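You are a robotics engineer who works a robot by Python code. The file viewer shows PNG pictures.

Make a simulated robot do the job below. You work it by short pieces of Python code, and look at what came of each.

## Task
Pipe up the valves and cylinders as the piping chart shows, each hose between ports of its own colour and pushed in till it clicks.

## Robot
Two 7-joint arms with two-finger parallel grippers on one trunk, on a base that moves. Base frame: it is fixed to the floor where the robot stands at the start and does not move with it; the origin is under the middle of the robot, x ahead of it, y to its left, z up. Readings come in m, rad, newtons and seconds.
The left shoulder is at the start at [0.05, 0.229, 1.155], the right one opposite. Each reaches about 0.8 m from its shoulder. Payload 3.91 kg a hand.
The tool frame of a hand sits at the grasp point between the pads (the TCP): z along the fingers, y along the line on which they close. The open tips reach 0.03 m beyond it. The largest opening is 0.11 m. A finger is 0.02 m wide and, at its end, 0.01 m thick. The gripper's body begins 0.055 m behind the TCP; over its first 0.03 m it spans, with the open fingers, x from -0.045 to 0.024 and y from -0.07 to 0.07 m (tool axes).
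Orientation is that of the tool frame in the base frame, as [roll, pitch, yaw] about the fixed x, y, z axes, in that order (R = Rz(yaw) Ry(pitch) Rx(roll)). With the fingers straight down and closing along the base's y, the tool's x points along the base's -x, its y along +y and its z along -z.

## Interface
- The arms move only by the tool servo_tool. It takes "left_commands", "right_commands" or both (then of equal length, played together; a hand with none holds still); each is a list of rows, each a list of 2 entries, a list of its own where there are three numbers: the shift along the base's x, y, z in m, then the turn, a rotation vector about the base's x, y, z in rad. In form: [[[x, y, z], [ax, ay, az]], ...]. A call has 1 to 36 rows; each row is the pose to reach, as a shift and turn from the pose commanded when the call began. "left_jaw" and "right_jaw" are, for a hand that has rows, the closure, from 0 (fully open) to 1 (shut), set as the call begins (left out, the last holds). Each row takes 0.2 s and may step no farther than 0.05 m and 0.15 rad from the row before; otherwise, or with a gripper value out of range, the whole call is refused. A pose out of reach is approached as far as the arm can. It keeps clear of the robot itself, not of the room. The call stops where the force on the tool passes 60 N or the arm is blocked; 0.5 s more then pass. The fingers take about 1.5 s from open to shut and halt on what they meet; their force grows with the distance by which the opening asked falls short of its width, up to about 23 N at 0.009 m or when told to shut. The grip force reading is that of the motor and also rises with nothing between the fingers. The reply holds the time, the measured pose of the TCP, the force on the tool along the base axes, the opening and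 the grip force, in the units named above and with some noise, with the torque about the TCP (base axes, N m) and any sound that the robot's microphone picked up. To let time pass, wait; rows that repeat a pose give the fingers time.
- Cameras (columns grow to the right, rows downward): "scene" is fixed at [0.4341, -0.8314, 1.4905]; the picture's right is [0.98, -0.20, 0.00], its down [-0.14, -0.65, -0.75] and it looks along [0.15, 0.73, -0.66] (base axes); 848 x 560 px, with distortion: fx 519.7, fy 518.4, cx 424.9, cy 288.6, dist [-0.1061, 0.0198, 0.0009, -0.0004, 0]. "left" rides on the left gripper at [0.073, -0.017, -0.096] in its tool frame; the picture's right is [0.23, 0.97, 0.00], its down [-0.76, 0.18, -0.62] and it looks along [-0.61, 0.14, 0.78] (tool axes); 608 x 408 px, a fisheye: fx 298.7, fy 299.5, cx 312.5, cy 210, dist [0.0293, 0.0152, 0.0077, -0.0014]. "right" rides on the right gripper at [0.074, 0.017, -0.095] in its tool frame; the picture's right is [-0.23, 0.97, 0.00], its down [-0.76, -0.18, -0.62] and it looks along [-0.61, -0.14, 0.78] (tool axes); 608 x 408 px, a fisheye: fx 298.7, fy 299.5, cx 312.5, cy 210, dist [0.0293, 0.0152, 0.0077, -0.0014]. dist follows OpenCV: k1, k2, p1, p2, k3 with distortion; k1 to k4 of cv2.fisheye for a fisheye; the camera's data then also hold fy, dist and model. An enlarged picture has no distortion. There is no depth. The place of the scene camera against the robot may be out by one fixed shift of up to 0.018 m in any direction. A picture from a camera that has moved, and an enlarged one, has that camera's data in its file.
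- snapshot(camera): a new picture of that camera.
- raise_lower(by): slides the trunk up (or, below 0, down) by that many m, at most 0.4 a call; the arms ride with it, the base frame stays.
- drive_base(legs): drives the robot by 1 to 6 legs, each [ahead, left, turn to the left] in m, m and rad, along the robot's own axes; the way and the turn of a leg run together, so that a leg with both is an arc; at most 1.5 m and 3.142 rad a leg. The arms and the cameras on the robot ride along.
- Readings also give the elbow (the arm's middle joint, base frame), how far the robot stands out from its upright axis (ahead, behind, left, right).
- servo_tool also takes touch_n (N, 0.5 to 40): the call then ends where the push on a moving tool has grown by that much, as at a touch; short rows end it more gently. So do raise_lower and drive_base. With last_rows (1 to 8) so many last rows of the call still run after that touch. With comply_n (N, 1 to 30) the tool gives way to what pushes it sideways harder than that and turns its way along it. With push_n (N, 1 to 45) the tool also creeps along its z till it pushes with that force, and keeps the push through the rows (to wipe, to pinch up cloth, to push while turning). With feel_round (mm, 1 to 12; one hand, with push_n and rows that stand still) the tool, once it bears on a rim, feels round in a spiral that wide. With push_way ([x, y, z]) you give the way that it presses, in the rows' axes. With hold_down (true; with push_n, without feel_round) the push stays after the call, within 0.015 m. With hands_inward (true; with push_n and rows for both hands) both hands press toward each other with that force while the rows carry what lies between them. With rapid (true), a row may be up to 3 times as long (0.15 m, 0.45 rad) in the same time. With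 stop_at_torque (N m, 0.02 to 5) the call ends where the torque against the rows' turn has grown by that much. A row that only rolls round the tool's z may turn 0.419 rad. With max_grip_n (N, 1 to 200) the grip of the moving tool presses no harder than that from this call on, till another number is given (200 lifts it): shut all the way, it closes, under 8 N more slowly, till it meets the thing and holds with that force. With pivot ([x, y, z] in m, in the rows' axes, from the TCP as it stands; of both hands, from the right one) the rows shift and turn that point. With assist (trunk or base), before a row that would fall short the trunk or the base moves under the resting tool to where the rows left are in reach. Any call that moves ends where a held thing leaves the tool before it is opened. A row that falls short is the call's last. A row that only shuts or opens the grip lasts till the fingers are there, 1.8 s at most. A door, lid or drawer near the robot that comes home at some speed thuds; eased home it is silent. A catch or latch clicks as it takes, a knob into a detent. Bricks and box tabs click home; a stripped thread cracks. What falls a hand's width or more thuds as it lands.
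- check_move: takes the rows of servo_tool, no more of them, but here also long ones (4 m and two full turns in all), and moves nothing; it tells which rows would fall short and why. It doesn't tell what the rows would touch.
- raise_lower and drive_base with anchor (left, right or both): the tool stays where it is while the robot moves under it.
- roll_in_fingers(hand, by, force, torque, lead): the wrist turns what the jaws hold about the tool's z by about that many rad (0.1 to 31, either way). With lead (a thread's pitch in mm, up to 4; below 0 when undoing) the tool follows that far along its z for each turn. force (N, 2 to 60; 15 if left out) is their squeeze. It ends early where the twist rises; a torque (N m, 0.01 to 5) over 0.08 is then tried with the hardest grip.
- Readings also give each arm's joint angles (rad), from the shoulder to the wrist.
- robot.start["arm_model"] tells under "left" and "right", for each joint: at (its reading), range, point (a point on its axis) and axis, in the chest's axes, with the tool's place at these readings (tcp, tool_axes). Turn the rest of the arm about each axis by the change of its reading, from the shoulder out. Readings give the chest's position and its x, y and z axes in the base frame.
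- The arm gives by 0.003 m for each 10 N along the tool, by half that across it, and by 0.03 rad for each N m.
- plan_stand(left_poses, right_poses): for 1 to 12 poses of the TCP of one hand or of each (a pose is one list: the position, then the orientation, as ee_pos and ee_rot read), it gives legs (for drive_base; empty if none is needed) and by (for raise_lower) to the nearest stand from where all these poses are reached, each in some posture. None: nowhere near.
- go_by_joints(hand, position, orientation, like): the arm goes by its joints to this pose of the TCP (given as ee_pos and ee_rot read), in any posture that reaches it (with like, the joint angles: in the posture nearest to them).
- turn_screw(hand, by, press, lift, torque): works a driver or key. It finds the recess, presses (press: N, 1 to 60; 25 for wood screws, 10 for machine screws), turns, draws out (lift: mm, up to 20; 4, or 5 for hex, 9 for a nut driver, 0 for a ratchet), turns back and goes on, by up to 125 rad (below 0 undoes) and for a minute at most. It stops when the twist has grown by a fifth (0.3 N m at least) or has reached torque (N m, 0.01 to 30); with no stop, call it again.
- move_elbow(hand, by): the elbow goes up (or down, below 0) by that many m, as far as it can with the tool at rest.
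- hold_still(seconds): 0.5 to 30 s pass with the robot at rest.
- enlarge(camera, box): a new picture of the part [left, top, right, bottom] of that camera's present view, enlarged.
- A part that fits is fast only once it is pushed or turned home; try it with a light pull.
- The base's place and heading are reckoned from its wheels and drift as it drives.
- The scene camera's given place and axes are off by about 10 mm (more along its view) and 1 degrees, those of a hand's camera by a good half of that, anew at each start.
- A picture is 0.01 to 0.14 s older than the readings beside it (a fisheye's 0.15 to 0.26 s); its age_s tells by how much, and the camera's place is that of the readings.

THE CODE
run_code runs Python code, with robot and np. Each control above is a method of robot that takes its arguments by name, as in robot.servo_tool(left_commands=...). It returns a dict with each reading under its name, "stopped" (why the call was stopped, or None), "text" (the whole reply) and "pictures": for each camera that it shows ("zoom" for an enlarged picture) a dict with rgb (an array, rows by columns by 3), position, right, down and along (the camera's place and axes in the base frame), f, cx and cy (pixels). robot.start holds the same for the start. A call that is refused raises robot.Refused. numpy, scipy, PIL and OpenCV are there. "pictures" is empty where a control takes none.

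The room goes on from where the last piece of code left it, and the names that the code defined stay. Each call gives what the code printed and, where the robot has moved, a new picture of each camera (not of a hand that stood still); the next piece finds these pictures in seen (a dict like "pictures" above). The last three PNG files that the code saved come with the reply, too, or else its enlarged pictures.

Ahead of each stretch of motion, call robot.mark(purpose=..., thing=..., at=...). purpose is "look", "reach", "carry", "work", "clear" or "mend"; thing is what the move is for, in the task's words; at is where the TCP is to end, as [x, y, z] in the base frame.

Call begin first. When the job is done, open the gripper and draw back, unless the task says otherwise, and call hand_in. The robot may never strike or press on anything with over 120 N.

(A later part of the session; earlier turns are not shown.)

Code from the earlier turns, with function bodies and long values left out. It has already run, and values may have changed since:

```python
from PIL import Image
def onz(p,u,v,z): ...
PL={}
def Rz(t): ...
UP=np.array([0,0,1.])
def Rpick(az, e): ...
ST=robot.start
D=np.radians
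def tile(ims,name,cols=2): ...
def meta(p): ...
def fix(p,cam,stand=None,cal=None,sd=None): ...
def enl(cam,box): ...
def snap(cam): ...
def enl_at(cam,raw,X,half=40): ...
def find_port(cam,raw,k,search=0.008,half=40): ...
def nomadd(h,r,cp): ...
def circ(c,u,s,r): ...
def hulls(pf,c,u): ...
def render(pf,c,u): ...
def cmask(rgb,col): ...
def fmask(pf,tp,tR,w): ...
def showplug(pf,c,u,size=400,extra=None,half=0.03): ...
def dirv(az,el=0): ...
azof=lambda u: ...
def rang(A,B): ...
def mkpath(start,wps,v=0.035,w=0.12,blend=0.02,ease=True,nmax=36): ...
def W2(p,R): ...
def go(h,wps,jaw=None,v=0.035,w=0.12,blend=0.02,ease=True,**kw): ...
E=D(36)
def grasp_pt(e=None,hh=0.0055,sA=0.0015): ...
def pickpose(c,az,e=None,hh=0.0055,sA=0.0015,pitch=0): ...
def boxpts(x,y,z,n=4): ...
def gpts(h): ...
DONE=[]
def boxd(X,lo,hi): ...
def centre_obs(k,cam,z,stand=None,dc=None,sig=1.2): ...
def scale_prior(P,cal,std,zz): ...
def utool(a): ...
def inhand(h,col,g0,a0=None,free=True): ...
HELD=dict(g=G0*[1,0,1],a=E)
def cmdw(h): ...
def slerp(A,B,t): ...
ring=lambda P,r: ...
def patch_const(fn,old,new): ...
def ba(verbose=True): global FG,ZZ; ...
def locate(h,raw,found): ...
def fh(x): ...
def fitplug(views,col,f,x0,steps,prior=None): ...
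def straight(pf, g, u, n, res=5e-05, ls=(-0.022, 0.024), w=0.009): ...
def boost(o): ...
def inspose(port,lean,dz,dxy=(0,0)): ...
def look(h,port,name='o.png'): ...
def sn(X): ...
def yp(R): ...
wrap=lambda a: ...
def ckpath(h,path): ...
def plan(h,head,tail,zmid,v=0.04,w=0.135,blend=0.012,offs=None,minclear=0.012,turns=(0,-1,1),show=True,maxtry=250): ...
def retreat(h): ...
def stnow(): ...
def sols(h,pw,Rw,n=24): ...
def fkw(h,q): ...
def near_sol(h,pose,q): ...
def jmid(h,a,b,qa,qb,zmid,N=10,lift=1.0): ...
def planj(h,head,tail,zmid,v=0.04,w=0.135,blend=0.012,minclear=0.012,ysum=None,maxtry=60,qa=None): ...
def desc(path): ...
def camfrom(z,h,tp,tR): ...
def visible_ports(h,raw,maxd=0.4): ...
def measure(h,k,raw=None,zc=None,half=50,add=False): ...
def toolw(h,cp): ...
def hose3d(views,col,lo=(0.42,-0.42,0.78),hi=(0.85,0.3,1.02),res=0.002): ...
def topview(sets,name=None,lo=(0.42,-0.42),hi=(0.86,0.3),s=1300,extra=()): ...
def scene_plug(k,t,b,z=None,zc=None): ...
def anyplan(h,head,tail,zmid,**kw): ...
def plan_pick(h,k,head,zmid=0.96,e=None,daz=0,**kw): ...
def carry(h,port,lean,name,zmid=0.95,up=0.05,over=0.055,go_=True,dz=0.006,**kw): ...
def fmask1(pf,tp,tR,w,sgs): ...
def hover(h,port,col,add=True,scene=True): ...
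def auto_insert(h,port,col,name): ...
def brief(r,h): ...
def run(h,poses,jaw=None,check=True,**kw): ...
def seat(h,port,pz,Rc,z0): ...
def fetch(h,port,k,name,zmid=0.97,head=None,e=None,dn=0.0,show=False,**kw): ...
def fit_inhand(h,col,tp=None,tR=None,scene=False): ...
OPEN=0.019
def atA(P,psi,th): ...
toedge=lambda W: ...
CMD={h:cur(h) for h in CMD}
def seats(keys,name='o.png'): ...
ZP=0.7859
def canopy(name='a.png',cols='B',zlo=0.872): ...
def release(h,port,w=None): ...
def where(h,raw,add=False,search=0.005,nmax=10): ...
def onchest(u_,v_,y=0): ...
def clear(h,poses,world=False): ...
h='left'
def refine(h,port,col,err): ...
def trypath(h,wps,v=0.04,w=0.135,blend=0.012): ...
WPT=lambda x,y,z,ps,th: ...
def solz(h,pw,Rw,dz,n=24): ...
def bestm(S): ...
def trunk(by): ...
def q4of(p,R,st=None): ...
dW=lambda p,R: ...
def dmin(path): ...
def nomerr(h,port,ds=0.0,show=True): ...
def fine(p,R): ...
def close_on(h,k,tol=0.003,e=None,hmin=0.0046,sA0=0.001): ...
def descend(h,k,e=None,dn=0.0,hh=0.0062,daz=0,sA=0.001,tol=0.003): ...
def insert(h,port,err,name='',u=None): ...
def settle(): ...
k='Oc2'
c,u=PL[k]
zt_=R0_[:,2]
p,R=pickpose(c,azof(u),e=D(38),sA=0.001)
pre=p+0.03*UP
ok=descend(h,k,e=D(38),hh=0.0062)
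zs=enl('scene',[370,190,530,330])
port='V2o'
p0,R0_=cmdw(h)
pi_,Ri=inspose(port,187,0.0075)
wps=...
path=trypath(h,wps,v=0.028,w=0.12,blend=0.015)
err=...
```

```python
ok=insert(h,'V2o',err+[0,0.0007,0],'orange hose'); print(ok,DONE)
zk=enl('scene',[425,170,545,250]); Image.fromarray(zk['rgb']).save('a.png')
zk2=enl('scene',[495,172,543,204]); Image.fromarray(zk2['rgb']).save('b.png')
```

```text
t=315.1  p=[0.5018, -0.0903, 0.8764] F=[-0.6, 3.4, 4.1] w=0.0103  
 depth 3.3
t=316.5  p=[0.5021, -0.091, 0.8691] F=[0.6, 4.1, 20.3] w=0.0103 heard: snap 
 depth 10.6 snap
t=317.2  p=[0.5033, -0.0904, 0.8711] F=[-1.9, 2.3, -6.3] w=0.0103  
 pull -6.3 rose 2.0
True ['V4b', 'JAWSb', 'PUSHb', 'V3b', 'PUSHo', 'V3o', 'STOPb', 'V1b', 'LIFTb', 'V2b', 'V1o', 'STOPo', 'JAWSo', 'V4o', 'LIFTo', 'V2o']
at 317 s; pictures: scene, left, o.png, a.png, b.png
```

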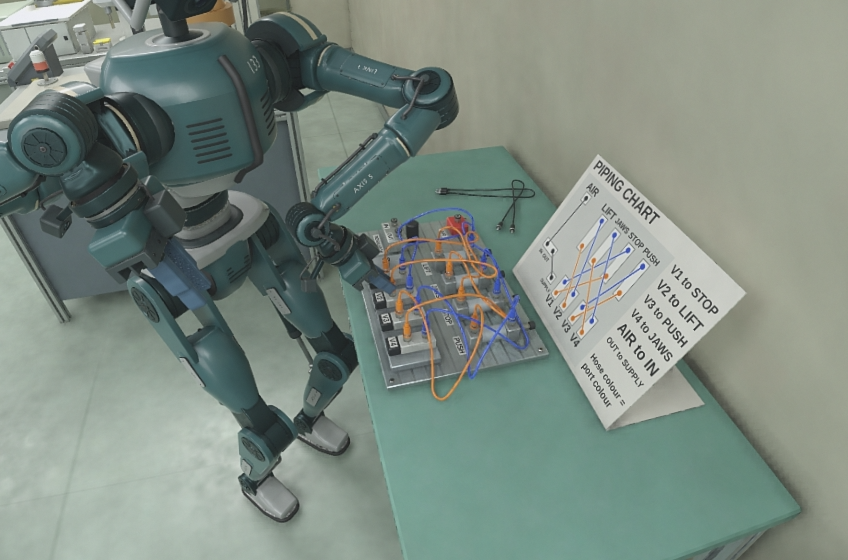

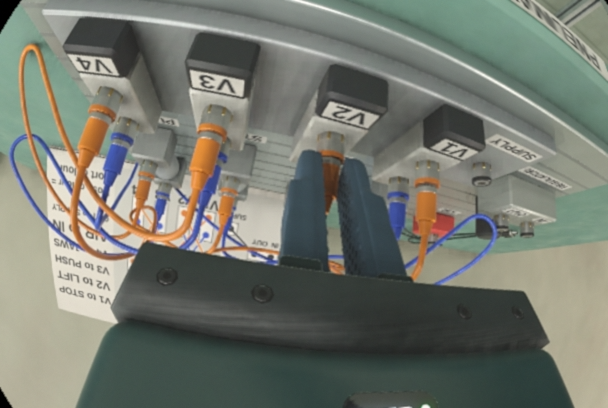

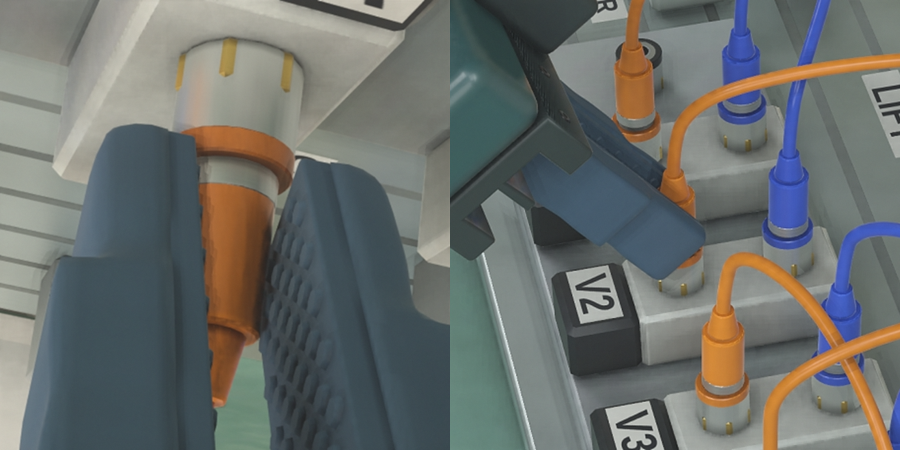

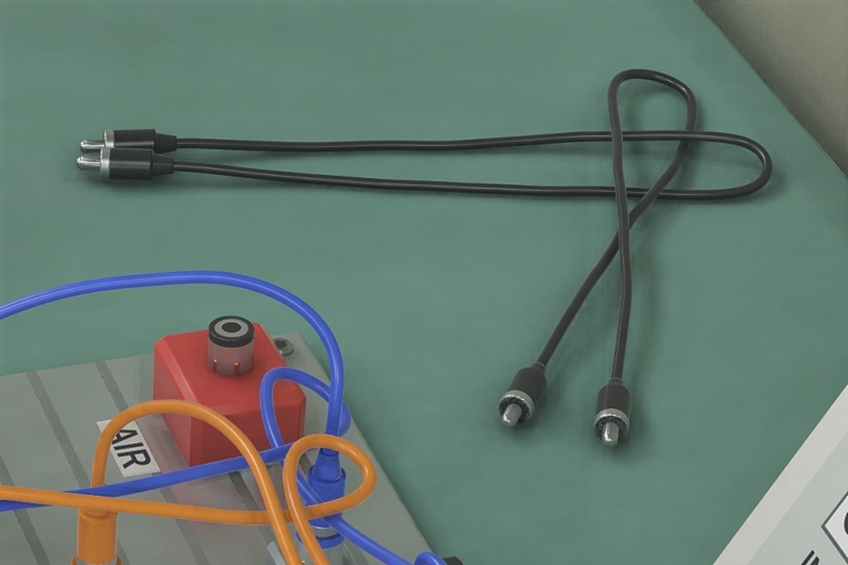

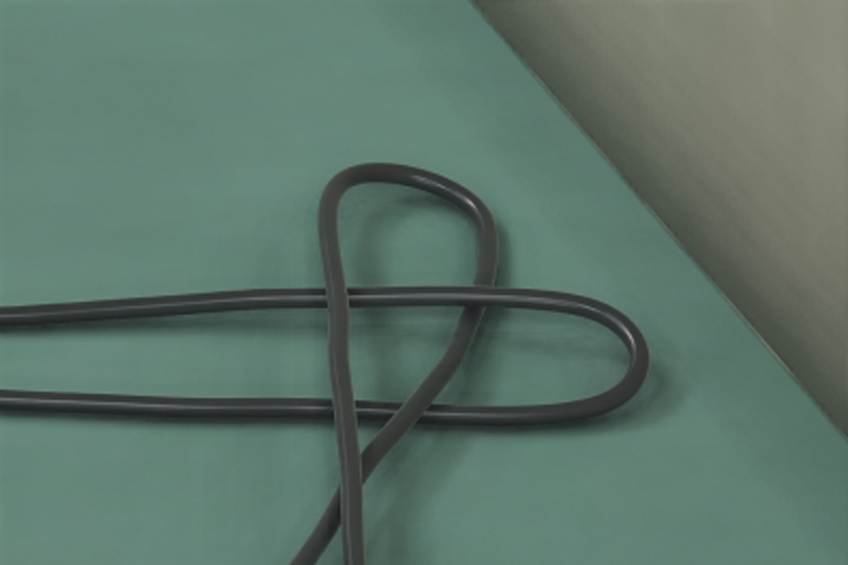

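```python
for kk,t,b in (('Ka1',(77,162),(173,166)),('Ka2',(80,145),(177,143)),('Kb1',(509,425),(540,368)),('Kb2',(609,444),(616,383))): scene_plug(kk,t,b,zk)
pf=fix(zk,'scene'); tile([showplug(pf,*PL[kk],280,half=0.035) for kk in('Ka1','Ka2','Kb1','Kb2')],'o.png',4)
for nm_,uv in dict(KaU=(771,165),KbU=(650,72),hook=(692,134),B1xKa1=(648,197),B2xKa2=(617,135),B2xKa1=(622,192)).items(): print(nm_,onz(pf,*uv,0.785))
HELD_=dict(HELD); HELD.update(g=grasp_pt(E),a=E)
def bq(S):
    S=[s for s in S if s[0][5]<0 and s[0][1]>-0.3]
    if not S: return None
    q,el,m=max(S,key=lambda s:s[2]); return round(float(m),2),q.round(1).tolist()
for port in ('AIR','IN','OUT','SUP'):
    print(port)
    for l in (-60,-40,-20,0,20,40,60,80,100,185,195,205,215,230,245,260):
        a,b=inspose(port,l,-0.0105),inspose(port,l,0.06); m=bq(solz(h,*a,0,n=48)); m2=bq(solz(h,*b,0,n=48))
        if m and m2 and min(m[0],m2[0])>0.04:
            cl=clear(h,[a,b],True); print('   ',l,m,m2[0],dW(*b),{k:round(v*1e3) for k,v in cl.items() if v<0.04})
HELD.update(HELD_)
for kk in('Ka1','Ka2','Kb1','Kb2'):
    for e in (36,45): p,R=pickpose(PL[kk][0],azof(PL[kk][1]),e=D(e)); print(kk,e,bq(solz(h,p,R,0,n=48)),dW(p,R),dW(p+0.05*UP,R))
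```

```text
Ka1 [0.7283 0.3313 0.7859] 162.5 144
Ka2 [0.7314 0.3421 0.7859] 167.5 175
Kb1 [0.8229 0.146  0.7859] -125.3 57
Kb2 [0.8499 0.1289 0.7859] -113.7 46
KaU [0.9665 0.275  0.785 ]
KbU [0.9467 0.3535 0.785 ]
hook [0.9455 0.3038 0.785 ]
B1xKa1 [0.9126 0.2632 0.785 ]
B2xKa2 [0.917  0.3096 0.785 ]
B2xKa1 [0.9043 0.2689 0.785 ]
AIR
    -60 (0.12, [1.2, 1.0, -1.7, 1.5, 1.6, -1.8, -2.9]) 0.15 0.447 {'plugs': 31}
    -40 (0.28, [1.4, 1.0, -2.0, 1.4, 1.8, -1.6, -2.7]) 0.29 0.466 {'plugs': 34}
    -20 (0.45, [1.5, 1.1, -2.0, 1.4, 2.0, -1.5, -2.5]) 0.36 0.474 {}
    0 (0.52, [1.4, 1.2, -1.9, 1.4, 2.1, -1.5, -2.3]) 0.42 0.471 {}
    20 (0.62, [1.1, 1.3, -1.5, 1.5, 2.1, -1.4, -2.1]) 0.52 0.457 {}
    40 (0.75, [0.3, 1.4, -0.7, 1.6, 2.1, -1.3, -1.8]) 0.64 0.433 {}
    60 (0.7, [-0.4, 1.2, 0.2, 1.7, 1.8, -1.2, -1.4]) 0.67 0.4 {}
    80 (0.61, [-0.5, 0.9, 0.5, 1.9, 1.5, -1.3, -1.1]) 0.5 0.36 {}
    100 (0.45, [-0.4, 0.5, 0.6, 2.1, 1.1, -1.5, -0.8]) 0.33 0.317 {}
    195 (0.21, [-0.2, 0.1, 0.1, 2.3, -0.4, -1.7, 0.8]) 0.08 0.249 {}
    205 (0.27, [0.9, 1.2, -1.6, 2.2, 0.6, -1.7, 2.3]) 0.14 0.266 {}
    215 (0.33, [1.5, 1.1, -2.1, 2.2, 0.8, -1.6, 2.7]) 0.21 0.286 {'plugs': 20}
    230 (0.24, [1.3, 1.1, -1.8, 2.1, 0.9, -1.8, 2.8]) 0.23 0.318 {'plugs': 14}
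    245 (0.12, [1.1, 1.0, -1.6, 1.9, 1.0, -1.9, 2.9]) 0.1 0.35 {'plugs': 18}
IN
    -60 (0.45, [1.5, 1.0, -2.1, 2.1, 1.7, -1.5, -2.4]) 0.34 0.319 {'plugs': 19}
    -40 (0.49, [1.4, 1.2, -1.9, 2.0, 1.8, -1.5, -2.3]) 0.39 0.331 {'plugs': 33}
    -20 (0.51, [1.1, 1.3, -1.6, 2.0, 1.8, -1.5, -2.1]) 0.4 0.334 {}
    0 (0.48, [0.1, 1.3, -0.5, 2.0, 1.7, -1.5, -1.9]) 0.37 0.328 {}
    20 (0.43, [-0.5, 1.1, 0.1, 2.1, 1.7, -1.5, -1.7]) 0.32 0.313 {}
    40 (0.35, [-0.6, 0.9, 0.4, 2.2, 1.5, -1.6, -1.5]) 0.23 0.29 {}
    60 (0.25, [-0.6, 0.5, 0.6, 2.3, 1.3, -1.7, -1.3]) 0.12 0.261 {}
    245 (0.2, [1.4, 0.8, -2.2, 2.3, 1.3, -1.7, -2.8]) 0.07 0.247 {'plugs': 24}
    260 (0.28, [1.5, 0.8, -2.2, 2.2, 1.4, -1.7, -2.7]) 0.16 0.272 {'plugs': 23}
OUT
    -60 (0.43, [1.4, 0.9, -2.0, 2.0, 1.7, -1.6, -2.4]) 0.36 0.349 {'plugs': 24}
    -40 (0.5, [1.5, 1.0, -2.1, 1.9, 1.9, -1.4, -2.3]) 0.44 0.356 {'plugs': 21}
    -20 (0.58, [1.4, 1.1, -1.9, 1.9, 1.9, -1.4, -2.1]) 0.47 0.354 {'plugs': 30}
    0 (0.54, [0.7, 1.3, -1.2, 2.0, 1.8, -1.4, -1.8]) 0.43 0.342 {'plugs': 36}
    20 (0.46, [-0.2, 1.1, -0.2, 2.1, 1.6, -1.5, -1.6]) 0.35 0.322 {}
    40 (0.36, [-0.4, 0.9, 0.2, 2.2, 1.5, -1.5, -1.4]) 0.24 0.294 {}
    60 (0.24, [-0.5, 0.5, 0.4, 2.3, 1.3, -1.7, -1.2]) 0.12 0.259 {}
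    230 (0.17, [1.6, 0.5, -2.3, 2.3, 1.3, -1.6, -2.8]) 0.11 0.257 {'plugs': 17}
    245 (0.24, [1.5, 0.6, -2.2, 2.2, 1.4, -1.6, -2.8]) 0.21 0.284 {'plugs': 16}
    260 (0.33, [1.6, 0.6, -2.2, 2.1, 1.5, -1.6, -2.7]) 0.29 0.307 {'plugs': 16}
SUP
    -60 (0.52, [1.4, 0.6, -2.0, 1.8, 1.8, -1.5, -2.3]) 0.45 0.385 {'plugs': 7}
    -40 (0.58, [1.4, 0.7, -1.9, 1.8, 1.9, -1.4, -2.1]) 0.51 0.382 {'plugs': 0}
    -20 (0.66, [1.2, 0.9, -1.8, 1.9, 1.9, -1.3, -1.9]) 0.54 0.37 {'plugs': 12}
    0 (0.57, [0.8, 1.0, -1.3, 1.9, 1.7, -1.3, -1.6]) 0.45 0.348 {'plugs': 15}
    20 (0.46, [0.2, 1.0, -0.6, 2.0, 1.5, -1.5, -1.4]) 0.34 0.319 {'panel': 35, 'plugs': 19}
    40 (0.34, [-0.2, 0.7, -0.1, 2.2, 1.3, -1.6, -1.2]) 0.2 0.284 {'panel': 27, 'plugs': 16}
    60 (0.21, [-0.4, 0.3, 0.2, 2.3, 1.0, -1.7, -1.1]) 0.06 0.244 {'panel': 28, 'plugs': 32}
    195 (0.14, [-0.3, -0.1, -0.6, 2.3, -0.9, -1.9, 1.2]) 0.07 0.256 {'plugs': 27, 'chest': 17}
    205 (0.11, [1.7, 0.0, -2.4, 2.2, 1.3, -1.4, -2.9]) 0.08 0.276 {'plugs': 21, 'chest': 26}
    215 (0.15, [1.7, 0.0, -2.4, 2.1, 1.4, -1.4, -2.8]) 0.1 0.295 {'plugs': 17}
    230 (0.21, [1.7, 0.1, -2.3, 2.0, 1.5, -1.4, -2.8]) 0.19 0.321 {'plugs': 13}
    245 (0.29, [1.5, 0.3, -2.2, 2.0, 1.5, -1.6, -2.7]) 0.29 0.343 {'plugs': 8}
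    260 (0.38, [1.5, 0.3, -2.2, 1.9, 1.7, -1.5, -2.6]) 0.39 0.361 {'plugs': 6}
Ka1 36 (0.33, [1.2, 0.4, 2.1, 0.9, -2.3, -1.7, -0.8]) 0.569 0.547
Ka1 45 (0.46, [1.2, 0.3, 2.0, 1.1, -2.1, -1.5, -0.9]) 0.538 0.517
Ka2 36 (0.3, [1.2, 0.5, 2.2, 0.8, -2.3, -1.7, -0.7]) 0.578 0.556
Ka2 45 (0.44, [1.3, 0.4, 2.1, 1.1, -2.1, -1.6, -0.8]) 0.547 0.526
Kb1 36 (0.42, [0.7, 1.0, -1.0, 0.6, 2.3, -1.6, 1.0]) 0.596 0.575
Kb1 45 (0.61, [0.7, 1.1, -1.0, 0.9, 2.3, -1.4, 1.1]) 0.571 0.551
Kb2 36 (0.55, [0.6, 1.0, -0.8, 0.6, 2.3, -1.5, 1.1]) 0.593 0.572
Kb2 45 (0.68, [0.6, 1.1, -0.8, 0.9, 2.2, -1.3, 1.3]) 0.572 0.552
at 317 s; pictures: o.png
```

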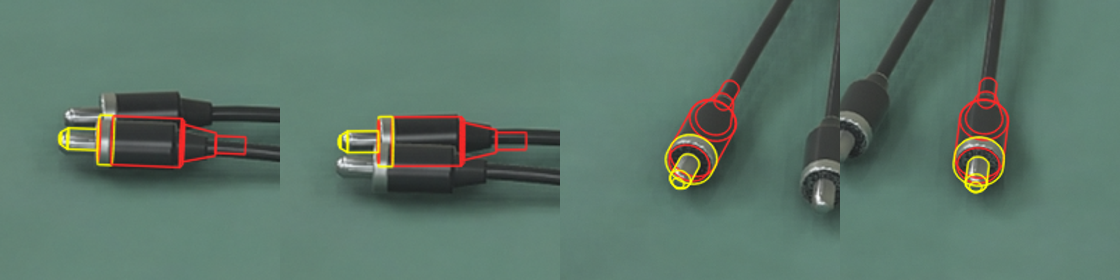

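```python
p0,R0_=cmdw(h); zt_=R0_[:,2]; ps,th=yp(R0_); k='Kb2'; c,u=PL[k]
p,R=pickpose(c,azof(u),e=D(38),sA=0.001); pre=p+0.03*UP
wps=[(p0-0.018*zt_+0.005*UP,R0_),(p0+[-0.014,-0.002,0.055],Rpick(ps,th-D(5))),WPT(0.505,-0.088,0.985,188,114),WPT(0.62,-0.02,1.015,200,90),WPT(0.76,0.08,0.985,224,62),WPT(0.848,0.138,0.895,242,43),(pre+0.02*UP,R),(pre,R)]
print([dW(*x) for x in wps]); path=trypath(h,wps,v=0.04,w=0.13,blend=0.014); print(trypath(h,wps+[(p,R)]) is not None)
if path:
    release(h,'V2o')
    robot.mark(purpose='reach',thing='black hose for AIR and IN',at=list(map(float,W2(p,R)[0])))
    r=run(h,path+[path[-1]])
    raw=snap(h); nomadd(h,ST,raw); im,off=measure(h,k,raw); im.save('o.png')
```

```text
[0.364, 0.347, 0.327, 0.333, 0.439, 0.545, 0.568, 0.576]
19 {'chart': 0.114, 'table': 0.055, 'panel': 0.0823, 'plugs': 0.0737, 'chest': 0.0514} every row is in reach
19 {'chart': 0.113, 'table': 0.025, 'panel': 0.0644, 'plugs': 0.074, 'chest': 0.0514} every row is in reach
True
t=317.7  p=[0.5014, -0.0898, 0.8717] F=[-0.2, 0.3, -0.7] w=0.028  
t=321.9  p=[0.856, 0.151, 0.8359] F=[-0.1, 0.3, 0.4] w=0.028  q=[0.96, 1.168, -1.541, 0.836, 2.735, -1.285, 1.087]
Kb2 at [0.8522 0.1321 0.7859] az -112.7 moved [2.3 3.2 0. ] score 192 tool-cmd [-1.   0.1 -0.4] in tool [-31.9  -1.7  41. ]
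at 322 s; pictures: scene, left, o.png
```

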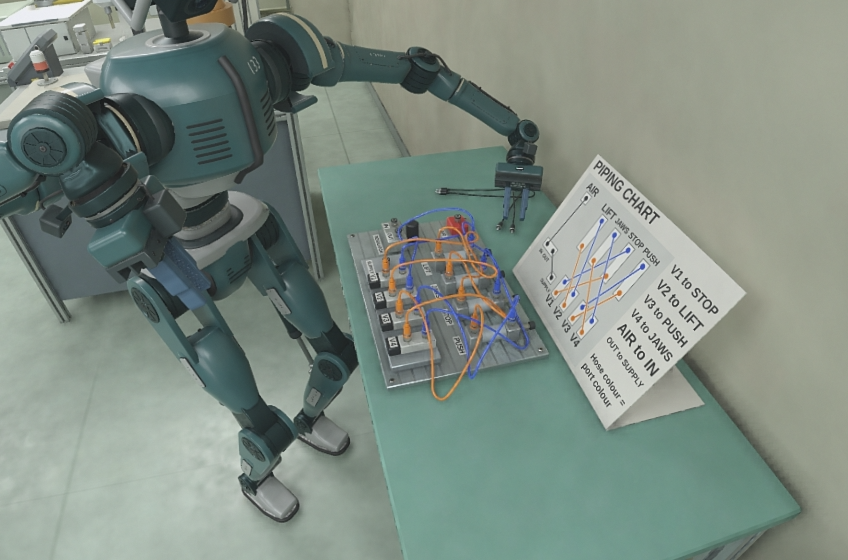

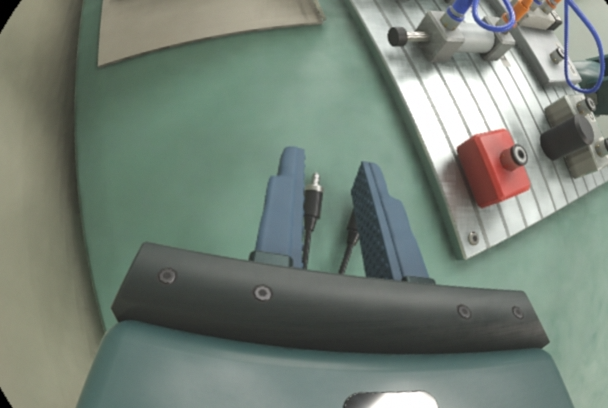

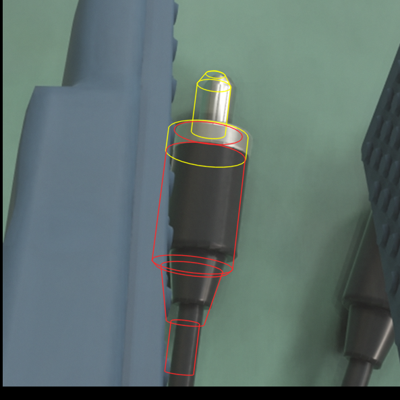

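```python
ok=descend(h,k,e=D(38),hh=0.0062); print(ok,HELD)
```

```text
Kb2 at [0.8524 0.132  0.7859] az -112.6 moved [ 0.2 -0.1  0. ] score 144 tool-cmd [-1.   0.1 -0.4] in tool [-31.9  -1.9  41. ]
t=323.6  p=[0.8606, 0.1528, 0.8069] F=[-0.6, 0.8, 0.8] w=0.0191  
Kb2 at [0.8519 0.131  0.7859] az -113.0 moved [-0.5 -1.   0. ] score 79 tool-cmd [ 0.  -1.3  0.8] in tool [-6.1  1.2 26.2]
 h 5.3 sA 1.0 y 1.2 yaw 0.4
t=324.2  p=[0.8605, 0.1527, 0.8068] F=[-0.3, 0.8, -1.0] w=0.011  
 in hand: ds,dh,dy mm [ 0.9 -0.  -0.1] pitch,yaw deg [0.4 0.2] score 87
True {'g': array([-0.0061,  0.    ,  0.0262]), 'a': 0.6616675404303294}
at 324 s; pictures: scene, left, o.png
```

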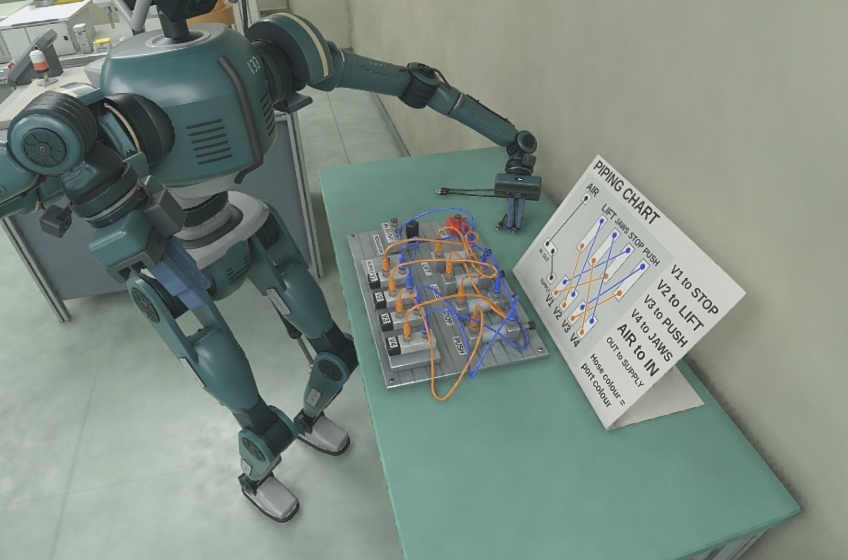

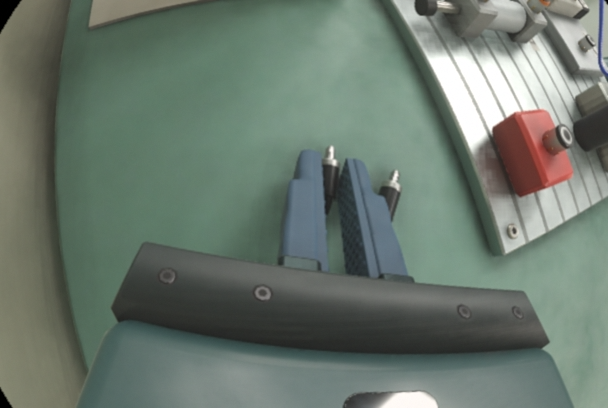

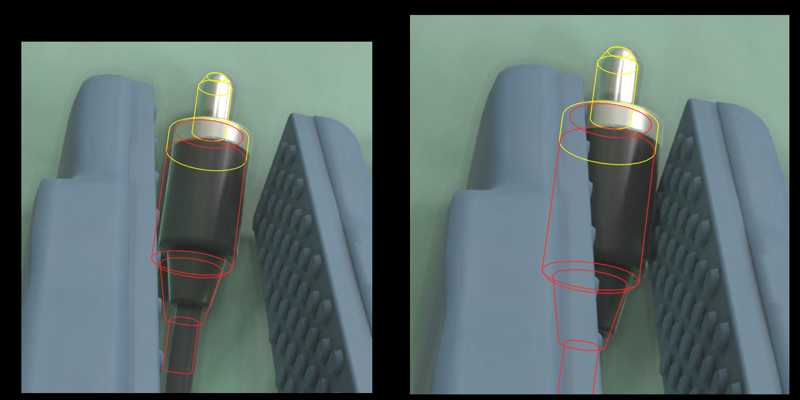

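```python
port='AIR'; p0,R0_=cmdw(h); pi_,Ri=inspose(port,110,0.0075); print(pi_)
wps=[(p0+0.022*UP,R0_),WPT(0.845,0.165,0.865,235,46),WPT(0.805,0.185,0.895,203,66),WPT(0.755,0.19,0.91,165,90),WPT(0.718,0.172,0.912,128,114),(pi_+0.028*UP,Ri),(pi_,Ri)]
print([dW(*x) for x in wps])
path=trypath(h,wps,v=0.028,w=0.125,blend=0.01)
if path:
    robot.mark(purpose='carry',thing='black hose to AIR',at=list(map(float,path[-1][0])))
    r=run(h,path)
    if not r['stopped']: settle(); err=hover(h,port,'K',scene=False)
```

```text
[0.7069 0.1583 0.879 ]
[0.579, 0.56, 0.496, 0.373, 0.294, 0.305, 0.318]
27 {'chart': 0.1525, 'table': 0.0335, 'panel': 0.0705, 'plugs': 0.0965, 'chest': 0.2851} every row is in reach
t=330.1  p=[0.7066, 0.1624, 0.8795] F=[0.7, 0.8, -0.7] w=0.011  q=[0.817, 1.801, -1.569, 2.173, 1.244, -0.218, 0.009]
 locate 2 shift [-0.3229  0.2253 -1.1423  0.0772  0.0101 -0.0016] cost 0.5
 in hand: ds,dh,dy mm [ 1.1 -0.  -0. ] pitch,yaw deg [-0.1 -0.7] score 99
 tip-port mm [-0.7 -1.1  5.3] axis [-0.003 -0.003 -1.   ] port seen True tool-cmd [-0.4 -1.  -1.2]
at 331 s; pictures: scene, left, h.png
```

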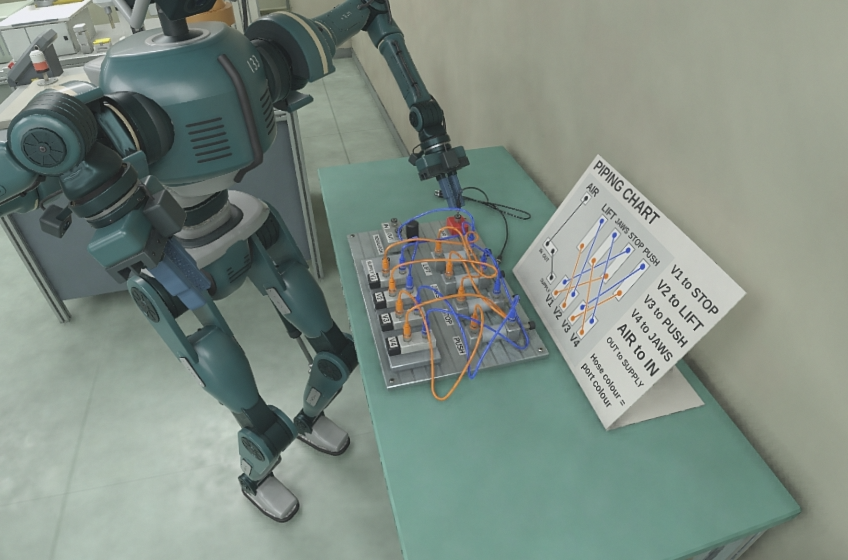

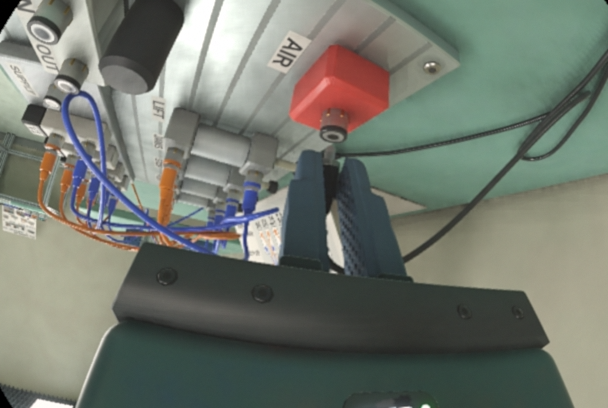

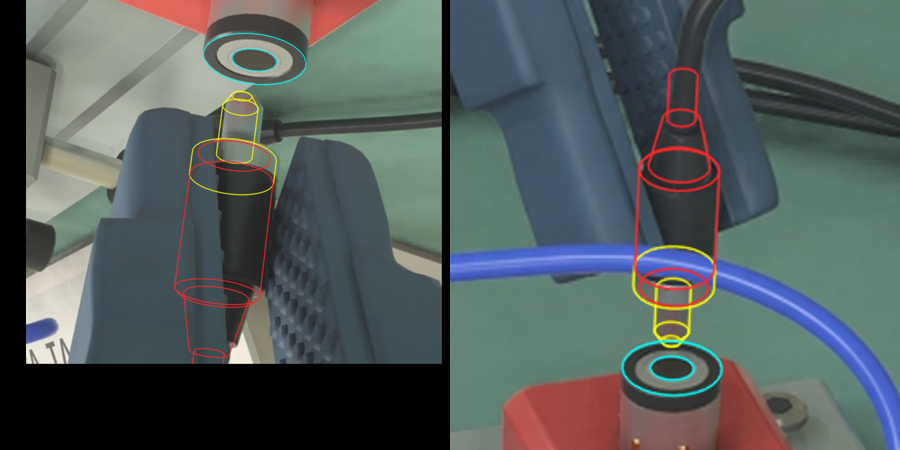

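```python
ok=insert(h,'AIR',err+[0.0003,0,0],'black hose'); print(ok,DONE)
zk=enl('scene',[425,172,565,272]); Image.fromarray(zk['rgb']).save('a.png')
zk2=enl('scene',[478,235,528,272]); Image.fromarray(zk2['rgb']).save('b.png')
```

```text
t=331.7  p=[0.7069, 0.1635, 0.8712] F=[0.6, 2.3, 4.1] w=0.011  
 depth 1.3
t=333.1  p=[0.7075, 0.1629, 0.8624] F=[-1.3, 3.8, 16.5] w=0.011 heard: snap 
 depth 10.1 snap
t=333.8  p=[0.7079, 0.1625, 0.8628] F=[0.1, -2.1, -5.1] w=0.0107  
 pull -5.1 rose 0.4
True ['V4b', 'JAWSb', 'PUSHb', 'V3b', 'PUSHo', 'V3o', 'STOPb', 'V1b', 'LIFTb', 'V2b', 'V1o', 'STOPo', 'JAWSo', 'V4o', 'LIFTo', 'V2o', 'AIR']
at 334 s; pictures: scene, left, o.png, a.png, b.png
```

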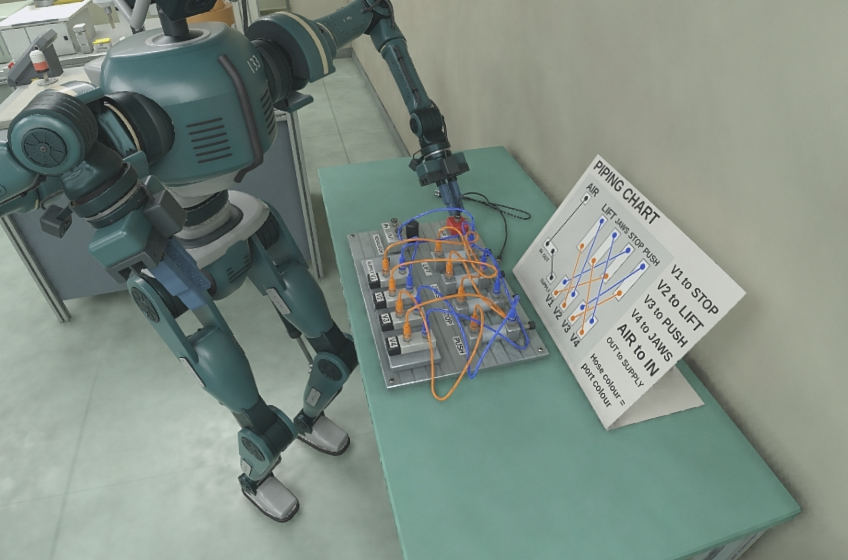

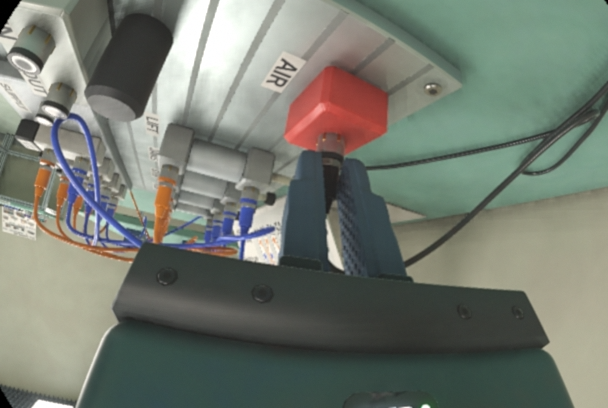

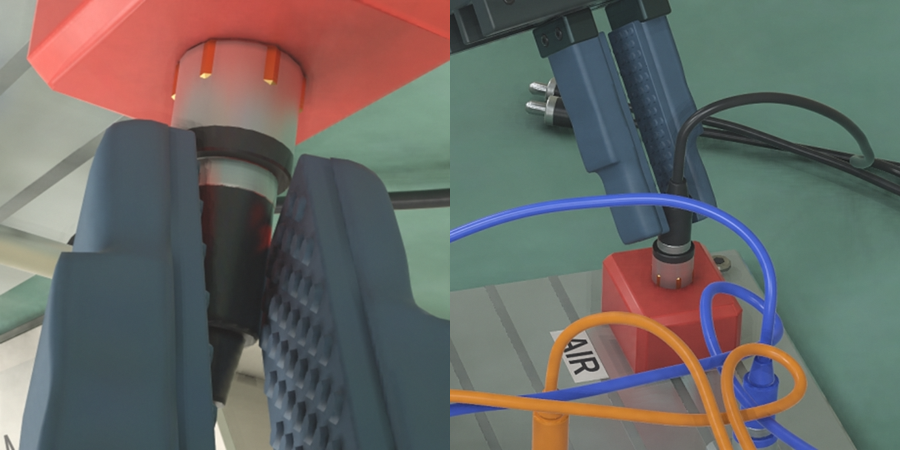

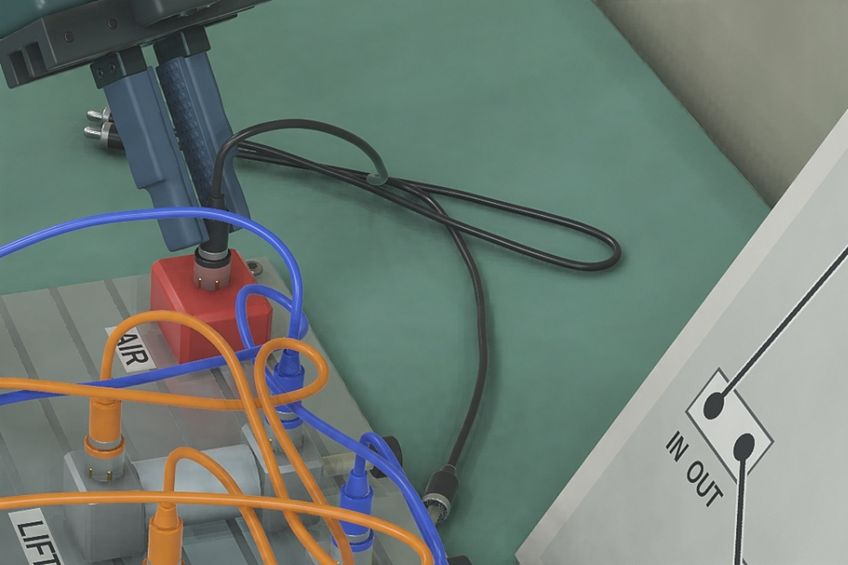

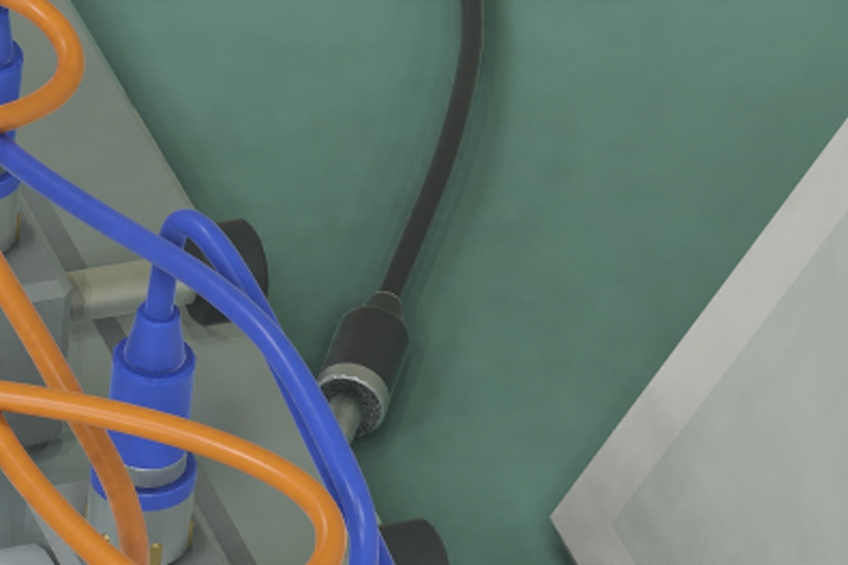

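```python
k='Kb1'; scene_plug(k,(340,437),(388,294),zk2); c,u=PL[k]; pf=fix(zk2,'scene')
im=showplug(pf,c,u,400,half=0.035)
for nm_,uv,z_ in (('edge1',(72,0),0.79),('edge2',(185,195),0.79),('edge3',(372,515),0.79),('cap',(232,270),0.809),('cap2',(410,570),0.809),('chart',(551,518),0.783)): print(nm_,onz(pf,*uv,z_))
zr=enl_at('right',snap('right'),c,22); pr_=fix(zr,'right'); im2=showplug(pr_,c,u,400,half=0.06)
raw=snap(h); tp,tR=locate(h,raw,{}); zl=enl_at(h,raw,c,70); im3=showplug(camfrom(zl,h,tp,tR),c,u,400,half=0.06)
tile([im,im2,im3],'o.png',3)
```

```text
Kb1 [0.7769 0.0179 0.7859] -121.2 86
edge1 [0.7599 0.1211 0.79  ]
edge2 [0.7616 0.0635 0.79  ]
edge3 [ 0.7644 -0.0229  0.79  ]
cap [0.7535 0.0183 0.809 ]
cap2 [ 0.7563 -0.0589  0.809 ]
chart [ 0.7948 -0.0217  0.783 ]
at 334 s; pictures: o.png
```

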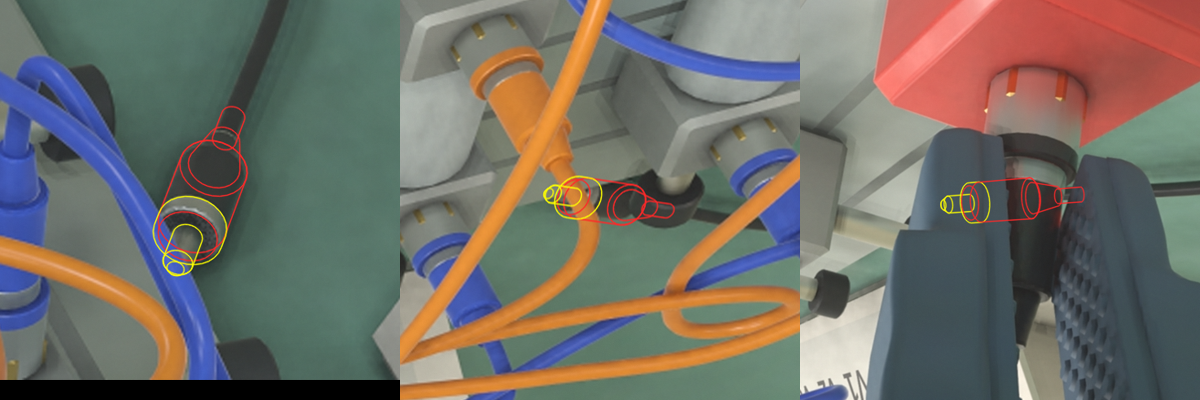

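```python
p0,R0_=cmdw(h); zt_=R0_[:,2]; ps,th=yp(R0_); c,u=PL[k]
p,R=pickpose(c,azof(u)+D(3),e=D(38),sA=-0.019,hh=0.005); pre=p+0.035*UP; print(p,clear(h,[(p,R)],True),dW(p,R))
wps=[(p0-0.025*zt_+0.004*UP,R0_),(p0-0.035*zt_+0.045*UP,Rpick(ps+D(3),th-D(5))),WPT(0.735,0.19,0.965,150,98),WPT(0.785,0.14,0.955,200,68),WPT(0.798,0.065,0.905,236,44),(pre+0.02*UP,R),(pre,R)]
print([dW(*x) for x in wps]); path=trypath(h,wps,v=0.035,w=0.13,blend=0.012); print(trypath(h,wps+[(p,R)]) is not None)
if path:
    release(h,'AIR')
    robot.mark(purpose='reach',thing='free plug of the black hose from AIR',at=list(map(float,W2(p,R)[0])))
    r=run(h,path+[path[-1]])
    raw=snap(h); nomadd(h,ST,raw); im,off=measure(h,k,raw)
    tp,tR=TP; zl=enl_at(h,raw,c,80); tile([im,showplug(camfrom(zl,h,tp,tR),*PL[k],400,half=0.05)],'o.png',2)
```

```text
[0.7943 0.0503 0.8071] {'chart': 0.0623, 'table': 0.0255, 'panel': 0.0295, 'plugs': 0.0444, 'chest': 0.438} 0.541
[0.311, 0.284, 0.32, 0.465, 0.505, 0.517, 0.525]
26 {'chart': 0.0624, 'table': 0.0605, 'panel': 0.0508, 'plugs': 0.0458, 'chest': 0.2758} every row is in reach
26 {'chart': 0.0623, 'table': 0.0255, 'panel': 0.0295, 'plugs': 0.0444, 'chest': 0.2757} every row is in reach
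True
t=334.3  p=[0.7079, 0.1635, 0.8629] F=[-0.1, 0.6, -0.2] w=0.0276  
t=339.8  p=[0.7953, 0.0538, 0.8415] F=[-0.5, -0.6, -0.5] w=0.0276  q=[0.588, 1.098, -0.888, 1.201, 2.26, -1.152, 1.435]
Kb1 at [0.7775 0.0217 0.7859] az -124.1 moved [0.6 3.9 0. ] score 127 tool-cmd [ 0.  -1.9 -0.8] in tool [-24.4   2.4  58.9]
at 340 s; pictures: scene, left, o.png
```

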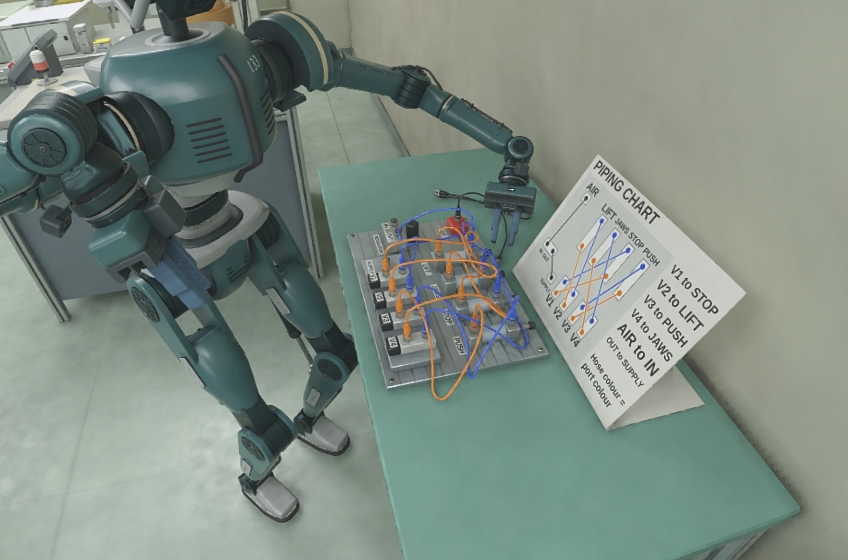

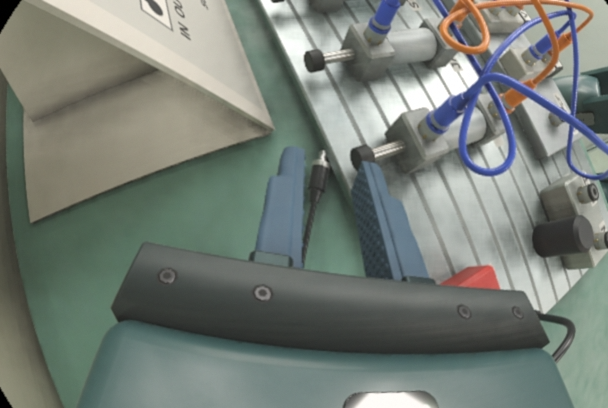

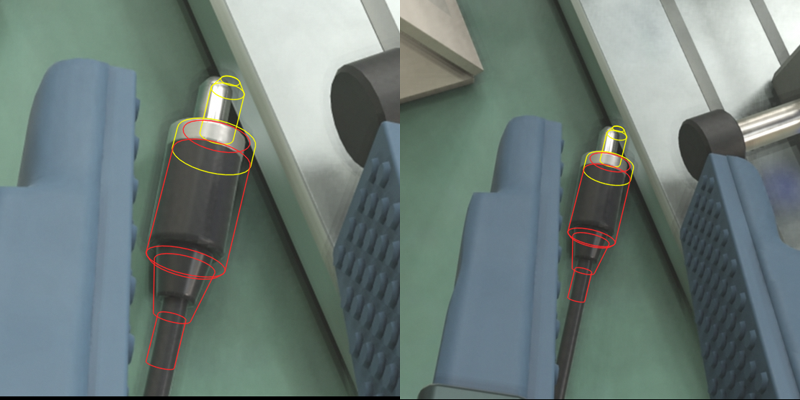

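```python
PL[k]=(np.array([0.7778,0.0197,ZP]),dirv(D(-120.5))); c,u=PL[k]
p,R=pickpose(c,azof(u)+D(3),e=D(38),sA=-0.0185,hh=0.0052); p=p-off*[0.6,0.6,0.35]
r=go(h,[(p+0.016*UP,R),(p,R)],v=0.008,blend=0.003,touch_n=4,jaw=0.016)
print((cmdw(h)[0]-p)*1e3)
if cmdw(h)[0][2]-p[2]<0.002:
    r=run(h,[CMD[h]],jaw=0.0)
    if 0.003<r[h+'_width']<0.011:
        p1,R1=cmdw(h); Q=Rz(D(6)); p2=p1+[0.028,0.022,0.0005]
        robot.mark(purpose='carry',thing='free black plug out from the panel edge',at=list(map(float,W2(p2,R1)[0])))
        r=go(h,[(p1+[0.012,0.011,0.002],Rz(D(3))@R1),(p2,Q@R1)],v=0.012,blend=0.004)
        PL[k]=(p2+Q@(c-p1)*[1,1,0],Q@u); PL[k][0][2]=ZP
im,off=measure(h,k); im.save('o.png')
```

```text
t=341.9  p=[0.7964, 0.0578, 0.8073] F=[0.5, -0.1, -0.2] w=0.0157  
[ 0. -0.  0.]
t=342.4  p=[0.7964, 0.0578, 0.8072] F=[-0.5, 0.2, 0.6] w=0.005  
t=343.7  p=[0.8241, 0.0802, 0.8066] F=[-1.0, 0.5, 0.6] w=0.005  
Kb1 at [0.8086 0.0402 0.7859] az -115.7 moved [-0.8  0.1  0. ] score 68 tool-cmd [ 0.8 -1.  -0.8] in tool [ 6.1  1.5 42. ]
at 344 s; pictures: scene, left, o.png
```

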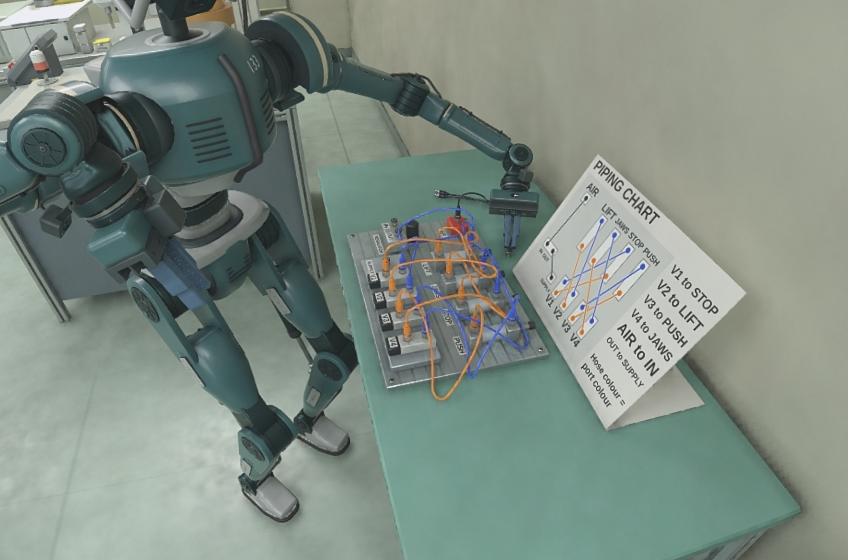

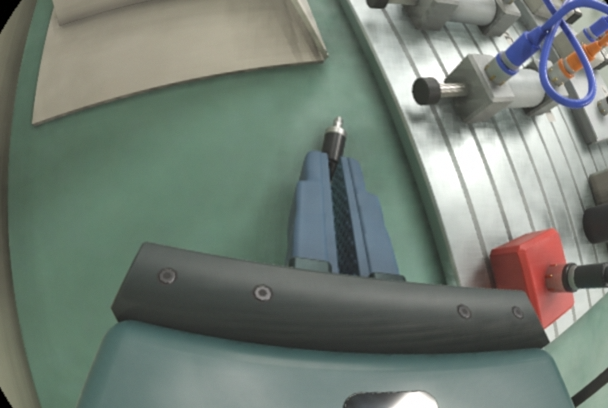

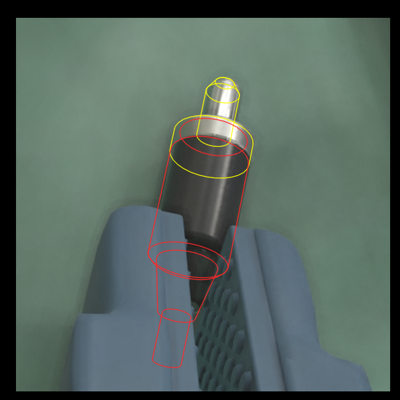

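```python
robot.mark(purpose='reach',thing='free plug of the black hose from AIR',at=list(map(float,W2(*pickpose(PL[k][0],azof(PL[k][1]),e=D(38)))[0])))
pc,Rc=CMD[h]; r=run(h,[(pc+0.002*UP,Rc)]*2,jaw=OPEN,check=False)
c0=PL[k][0].copy(); im,off=measure(h,k); c,u=PL[k]
if np.linalg.norm(c-c0)<0.005:
    p,R=pickpose(c,azof(u),e=D(38),sA=0.001,hh=0.006); p=p-off*[0.6,0.6,0.35]
    r=go(h,[(p+0.003*UP+0.003*-u,R),(p,R)],v=0.008,blend=0.002,touch_n=4)
    ok=close_on(h,k,e=D(38)); print(ok,HELD)
else: im.save('o.png')
```

```text
t=344.1  p=[0.8239, 0.0802, 0.8084] F=[0.3, 0.3, 0.2] w=0.0195  
Kb1 at [0.8055 0.0357 0.7859] az -106.7 moved [-3.1 -4.6  0. ] score 27 tool-cmd [-0.3 -1.  -1.3] in tool [ 8.   1.5 46.9]
at 344 s; pictures: scene, left, o.png
```

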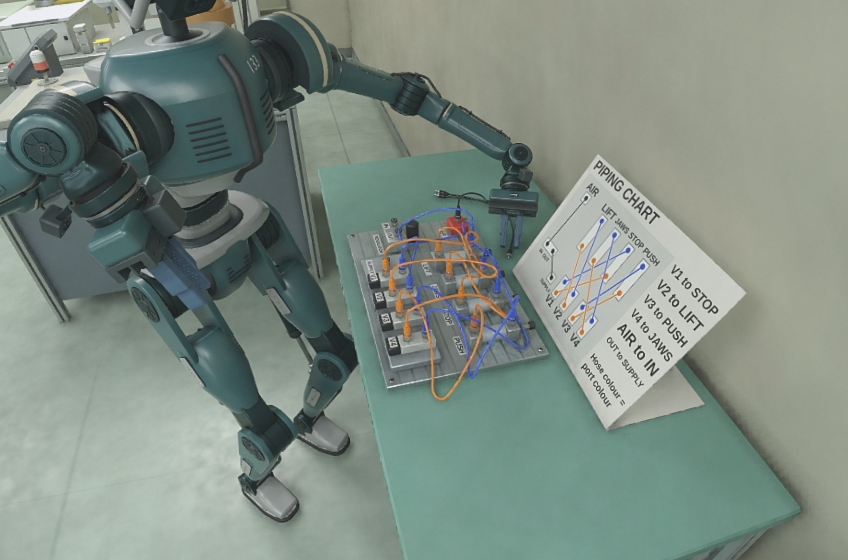

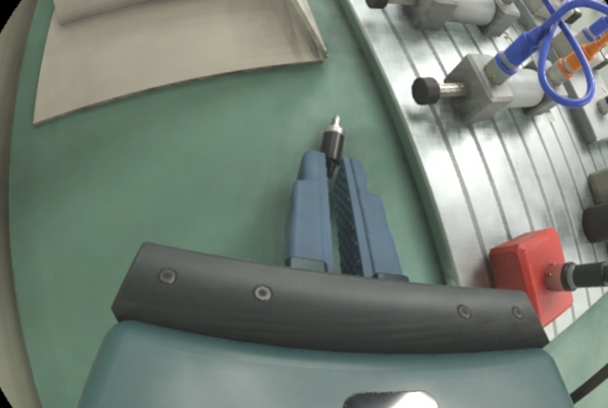

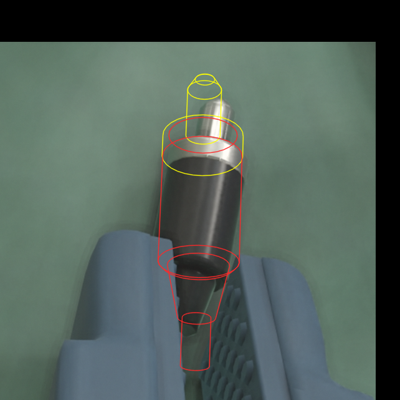

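```python
settle(); PL[k]=(c0,dirv(D(-115.7))); im,off=measure(h,k); im.save('o.png')
```

```text
Kb1 at [0.8079 0.0359 0.7859] az -117.3 moved [-0.8 -4.4  0. ] score 65 tool-cmd [ 0.2 -1.  -0.9] in tool [ 7.2 -0.1 46.4]
at 345 s; pictures: scene, o.png
```

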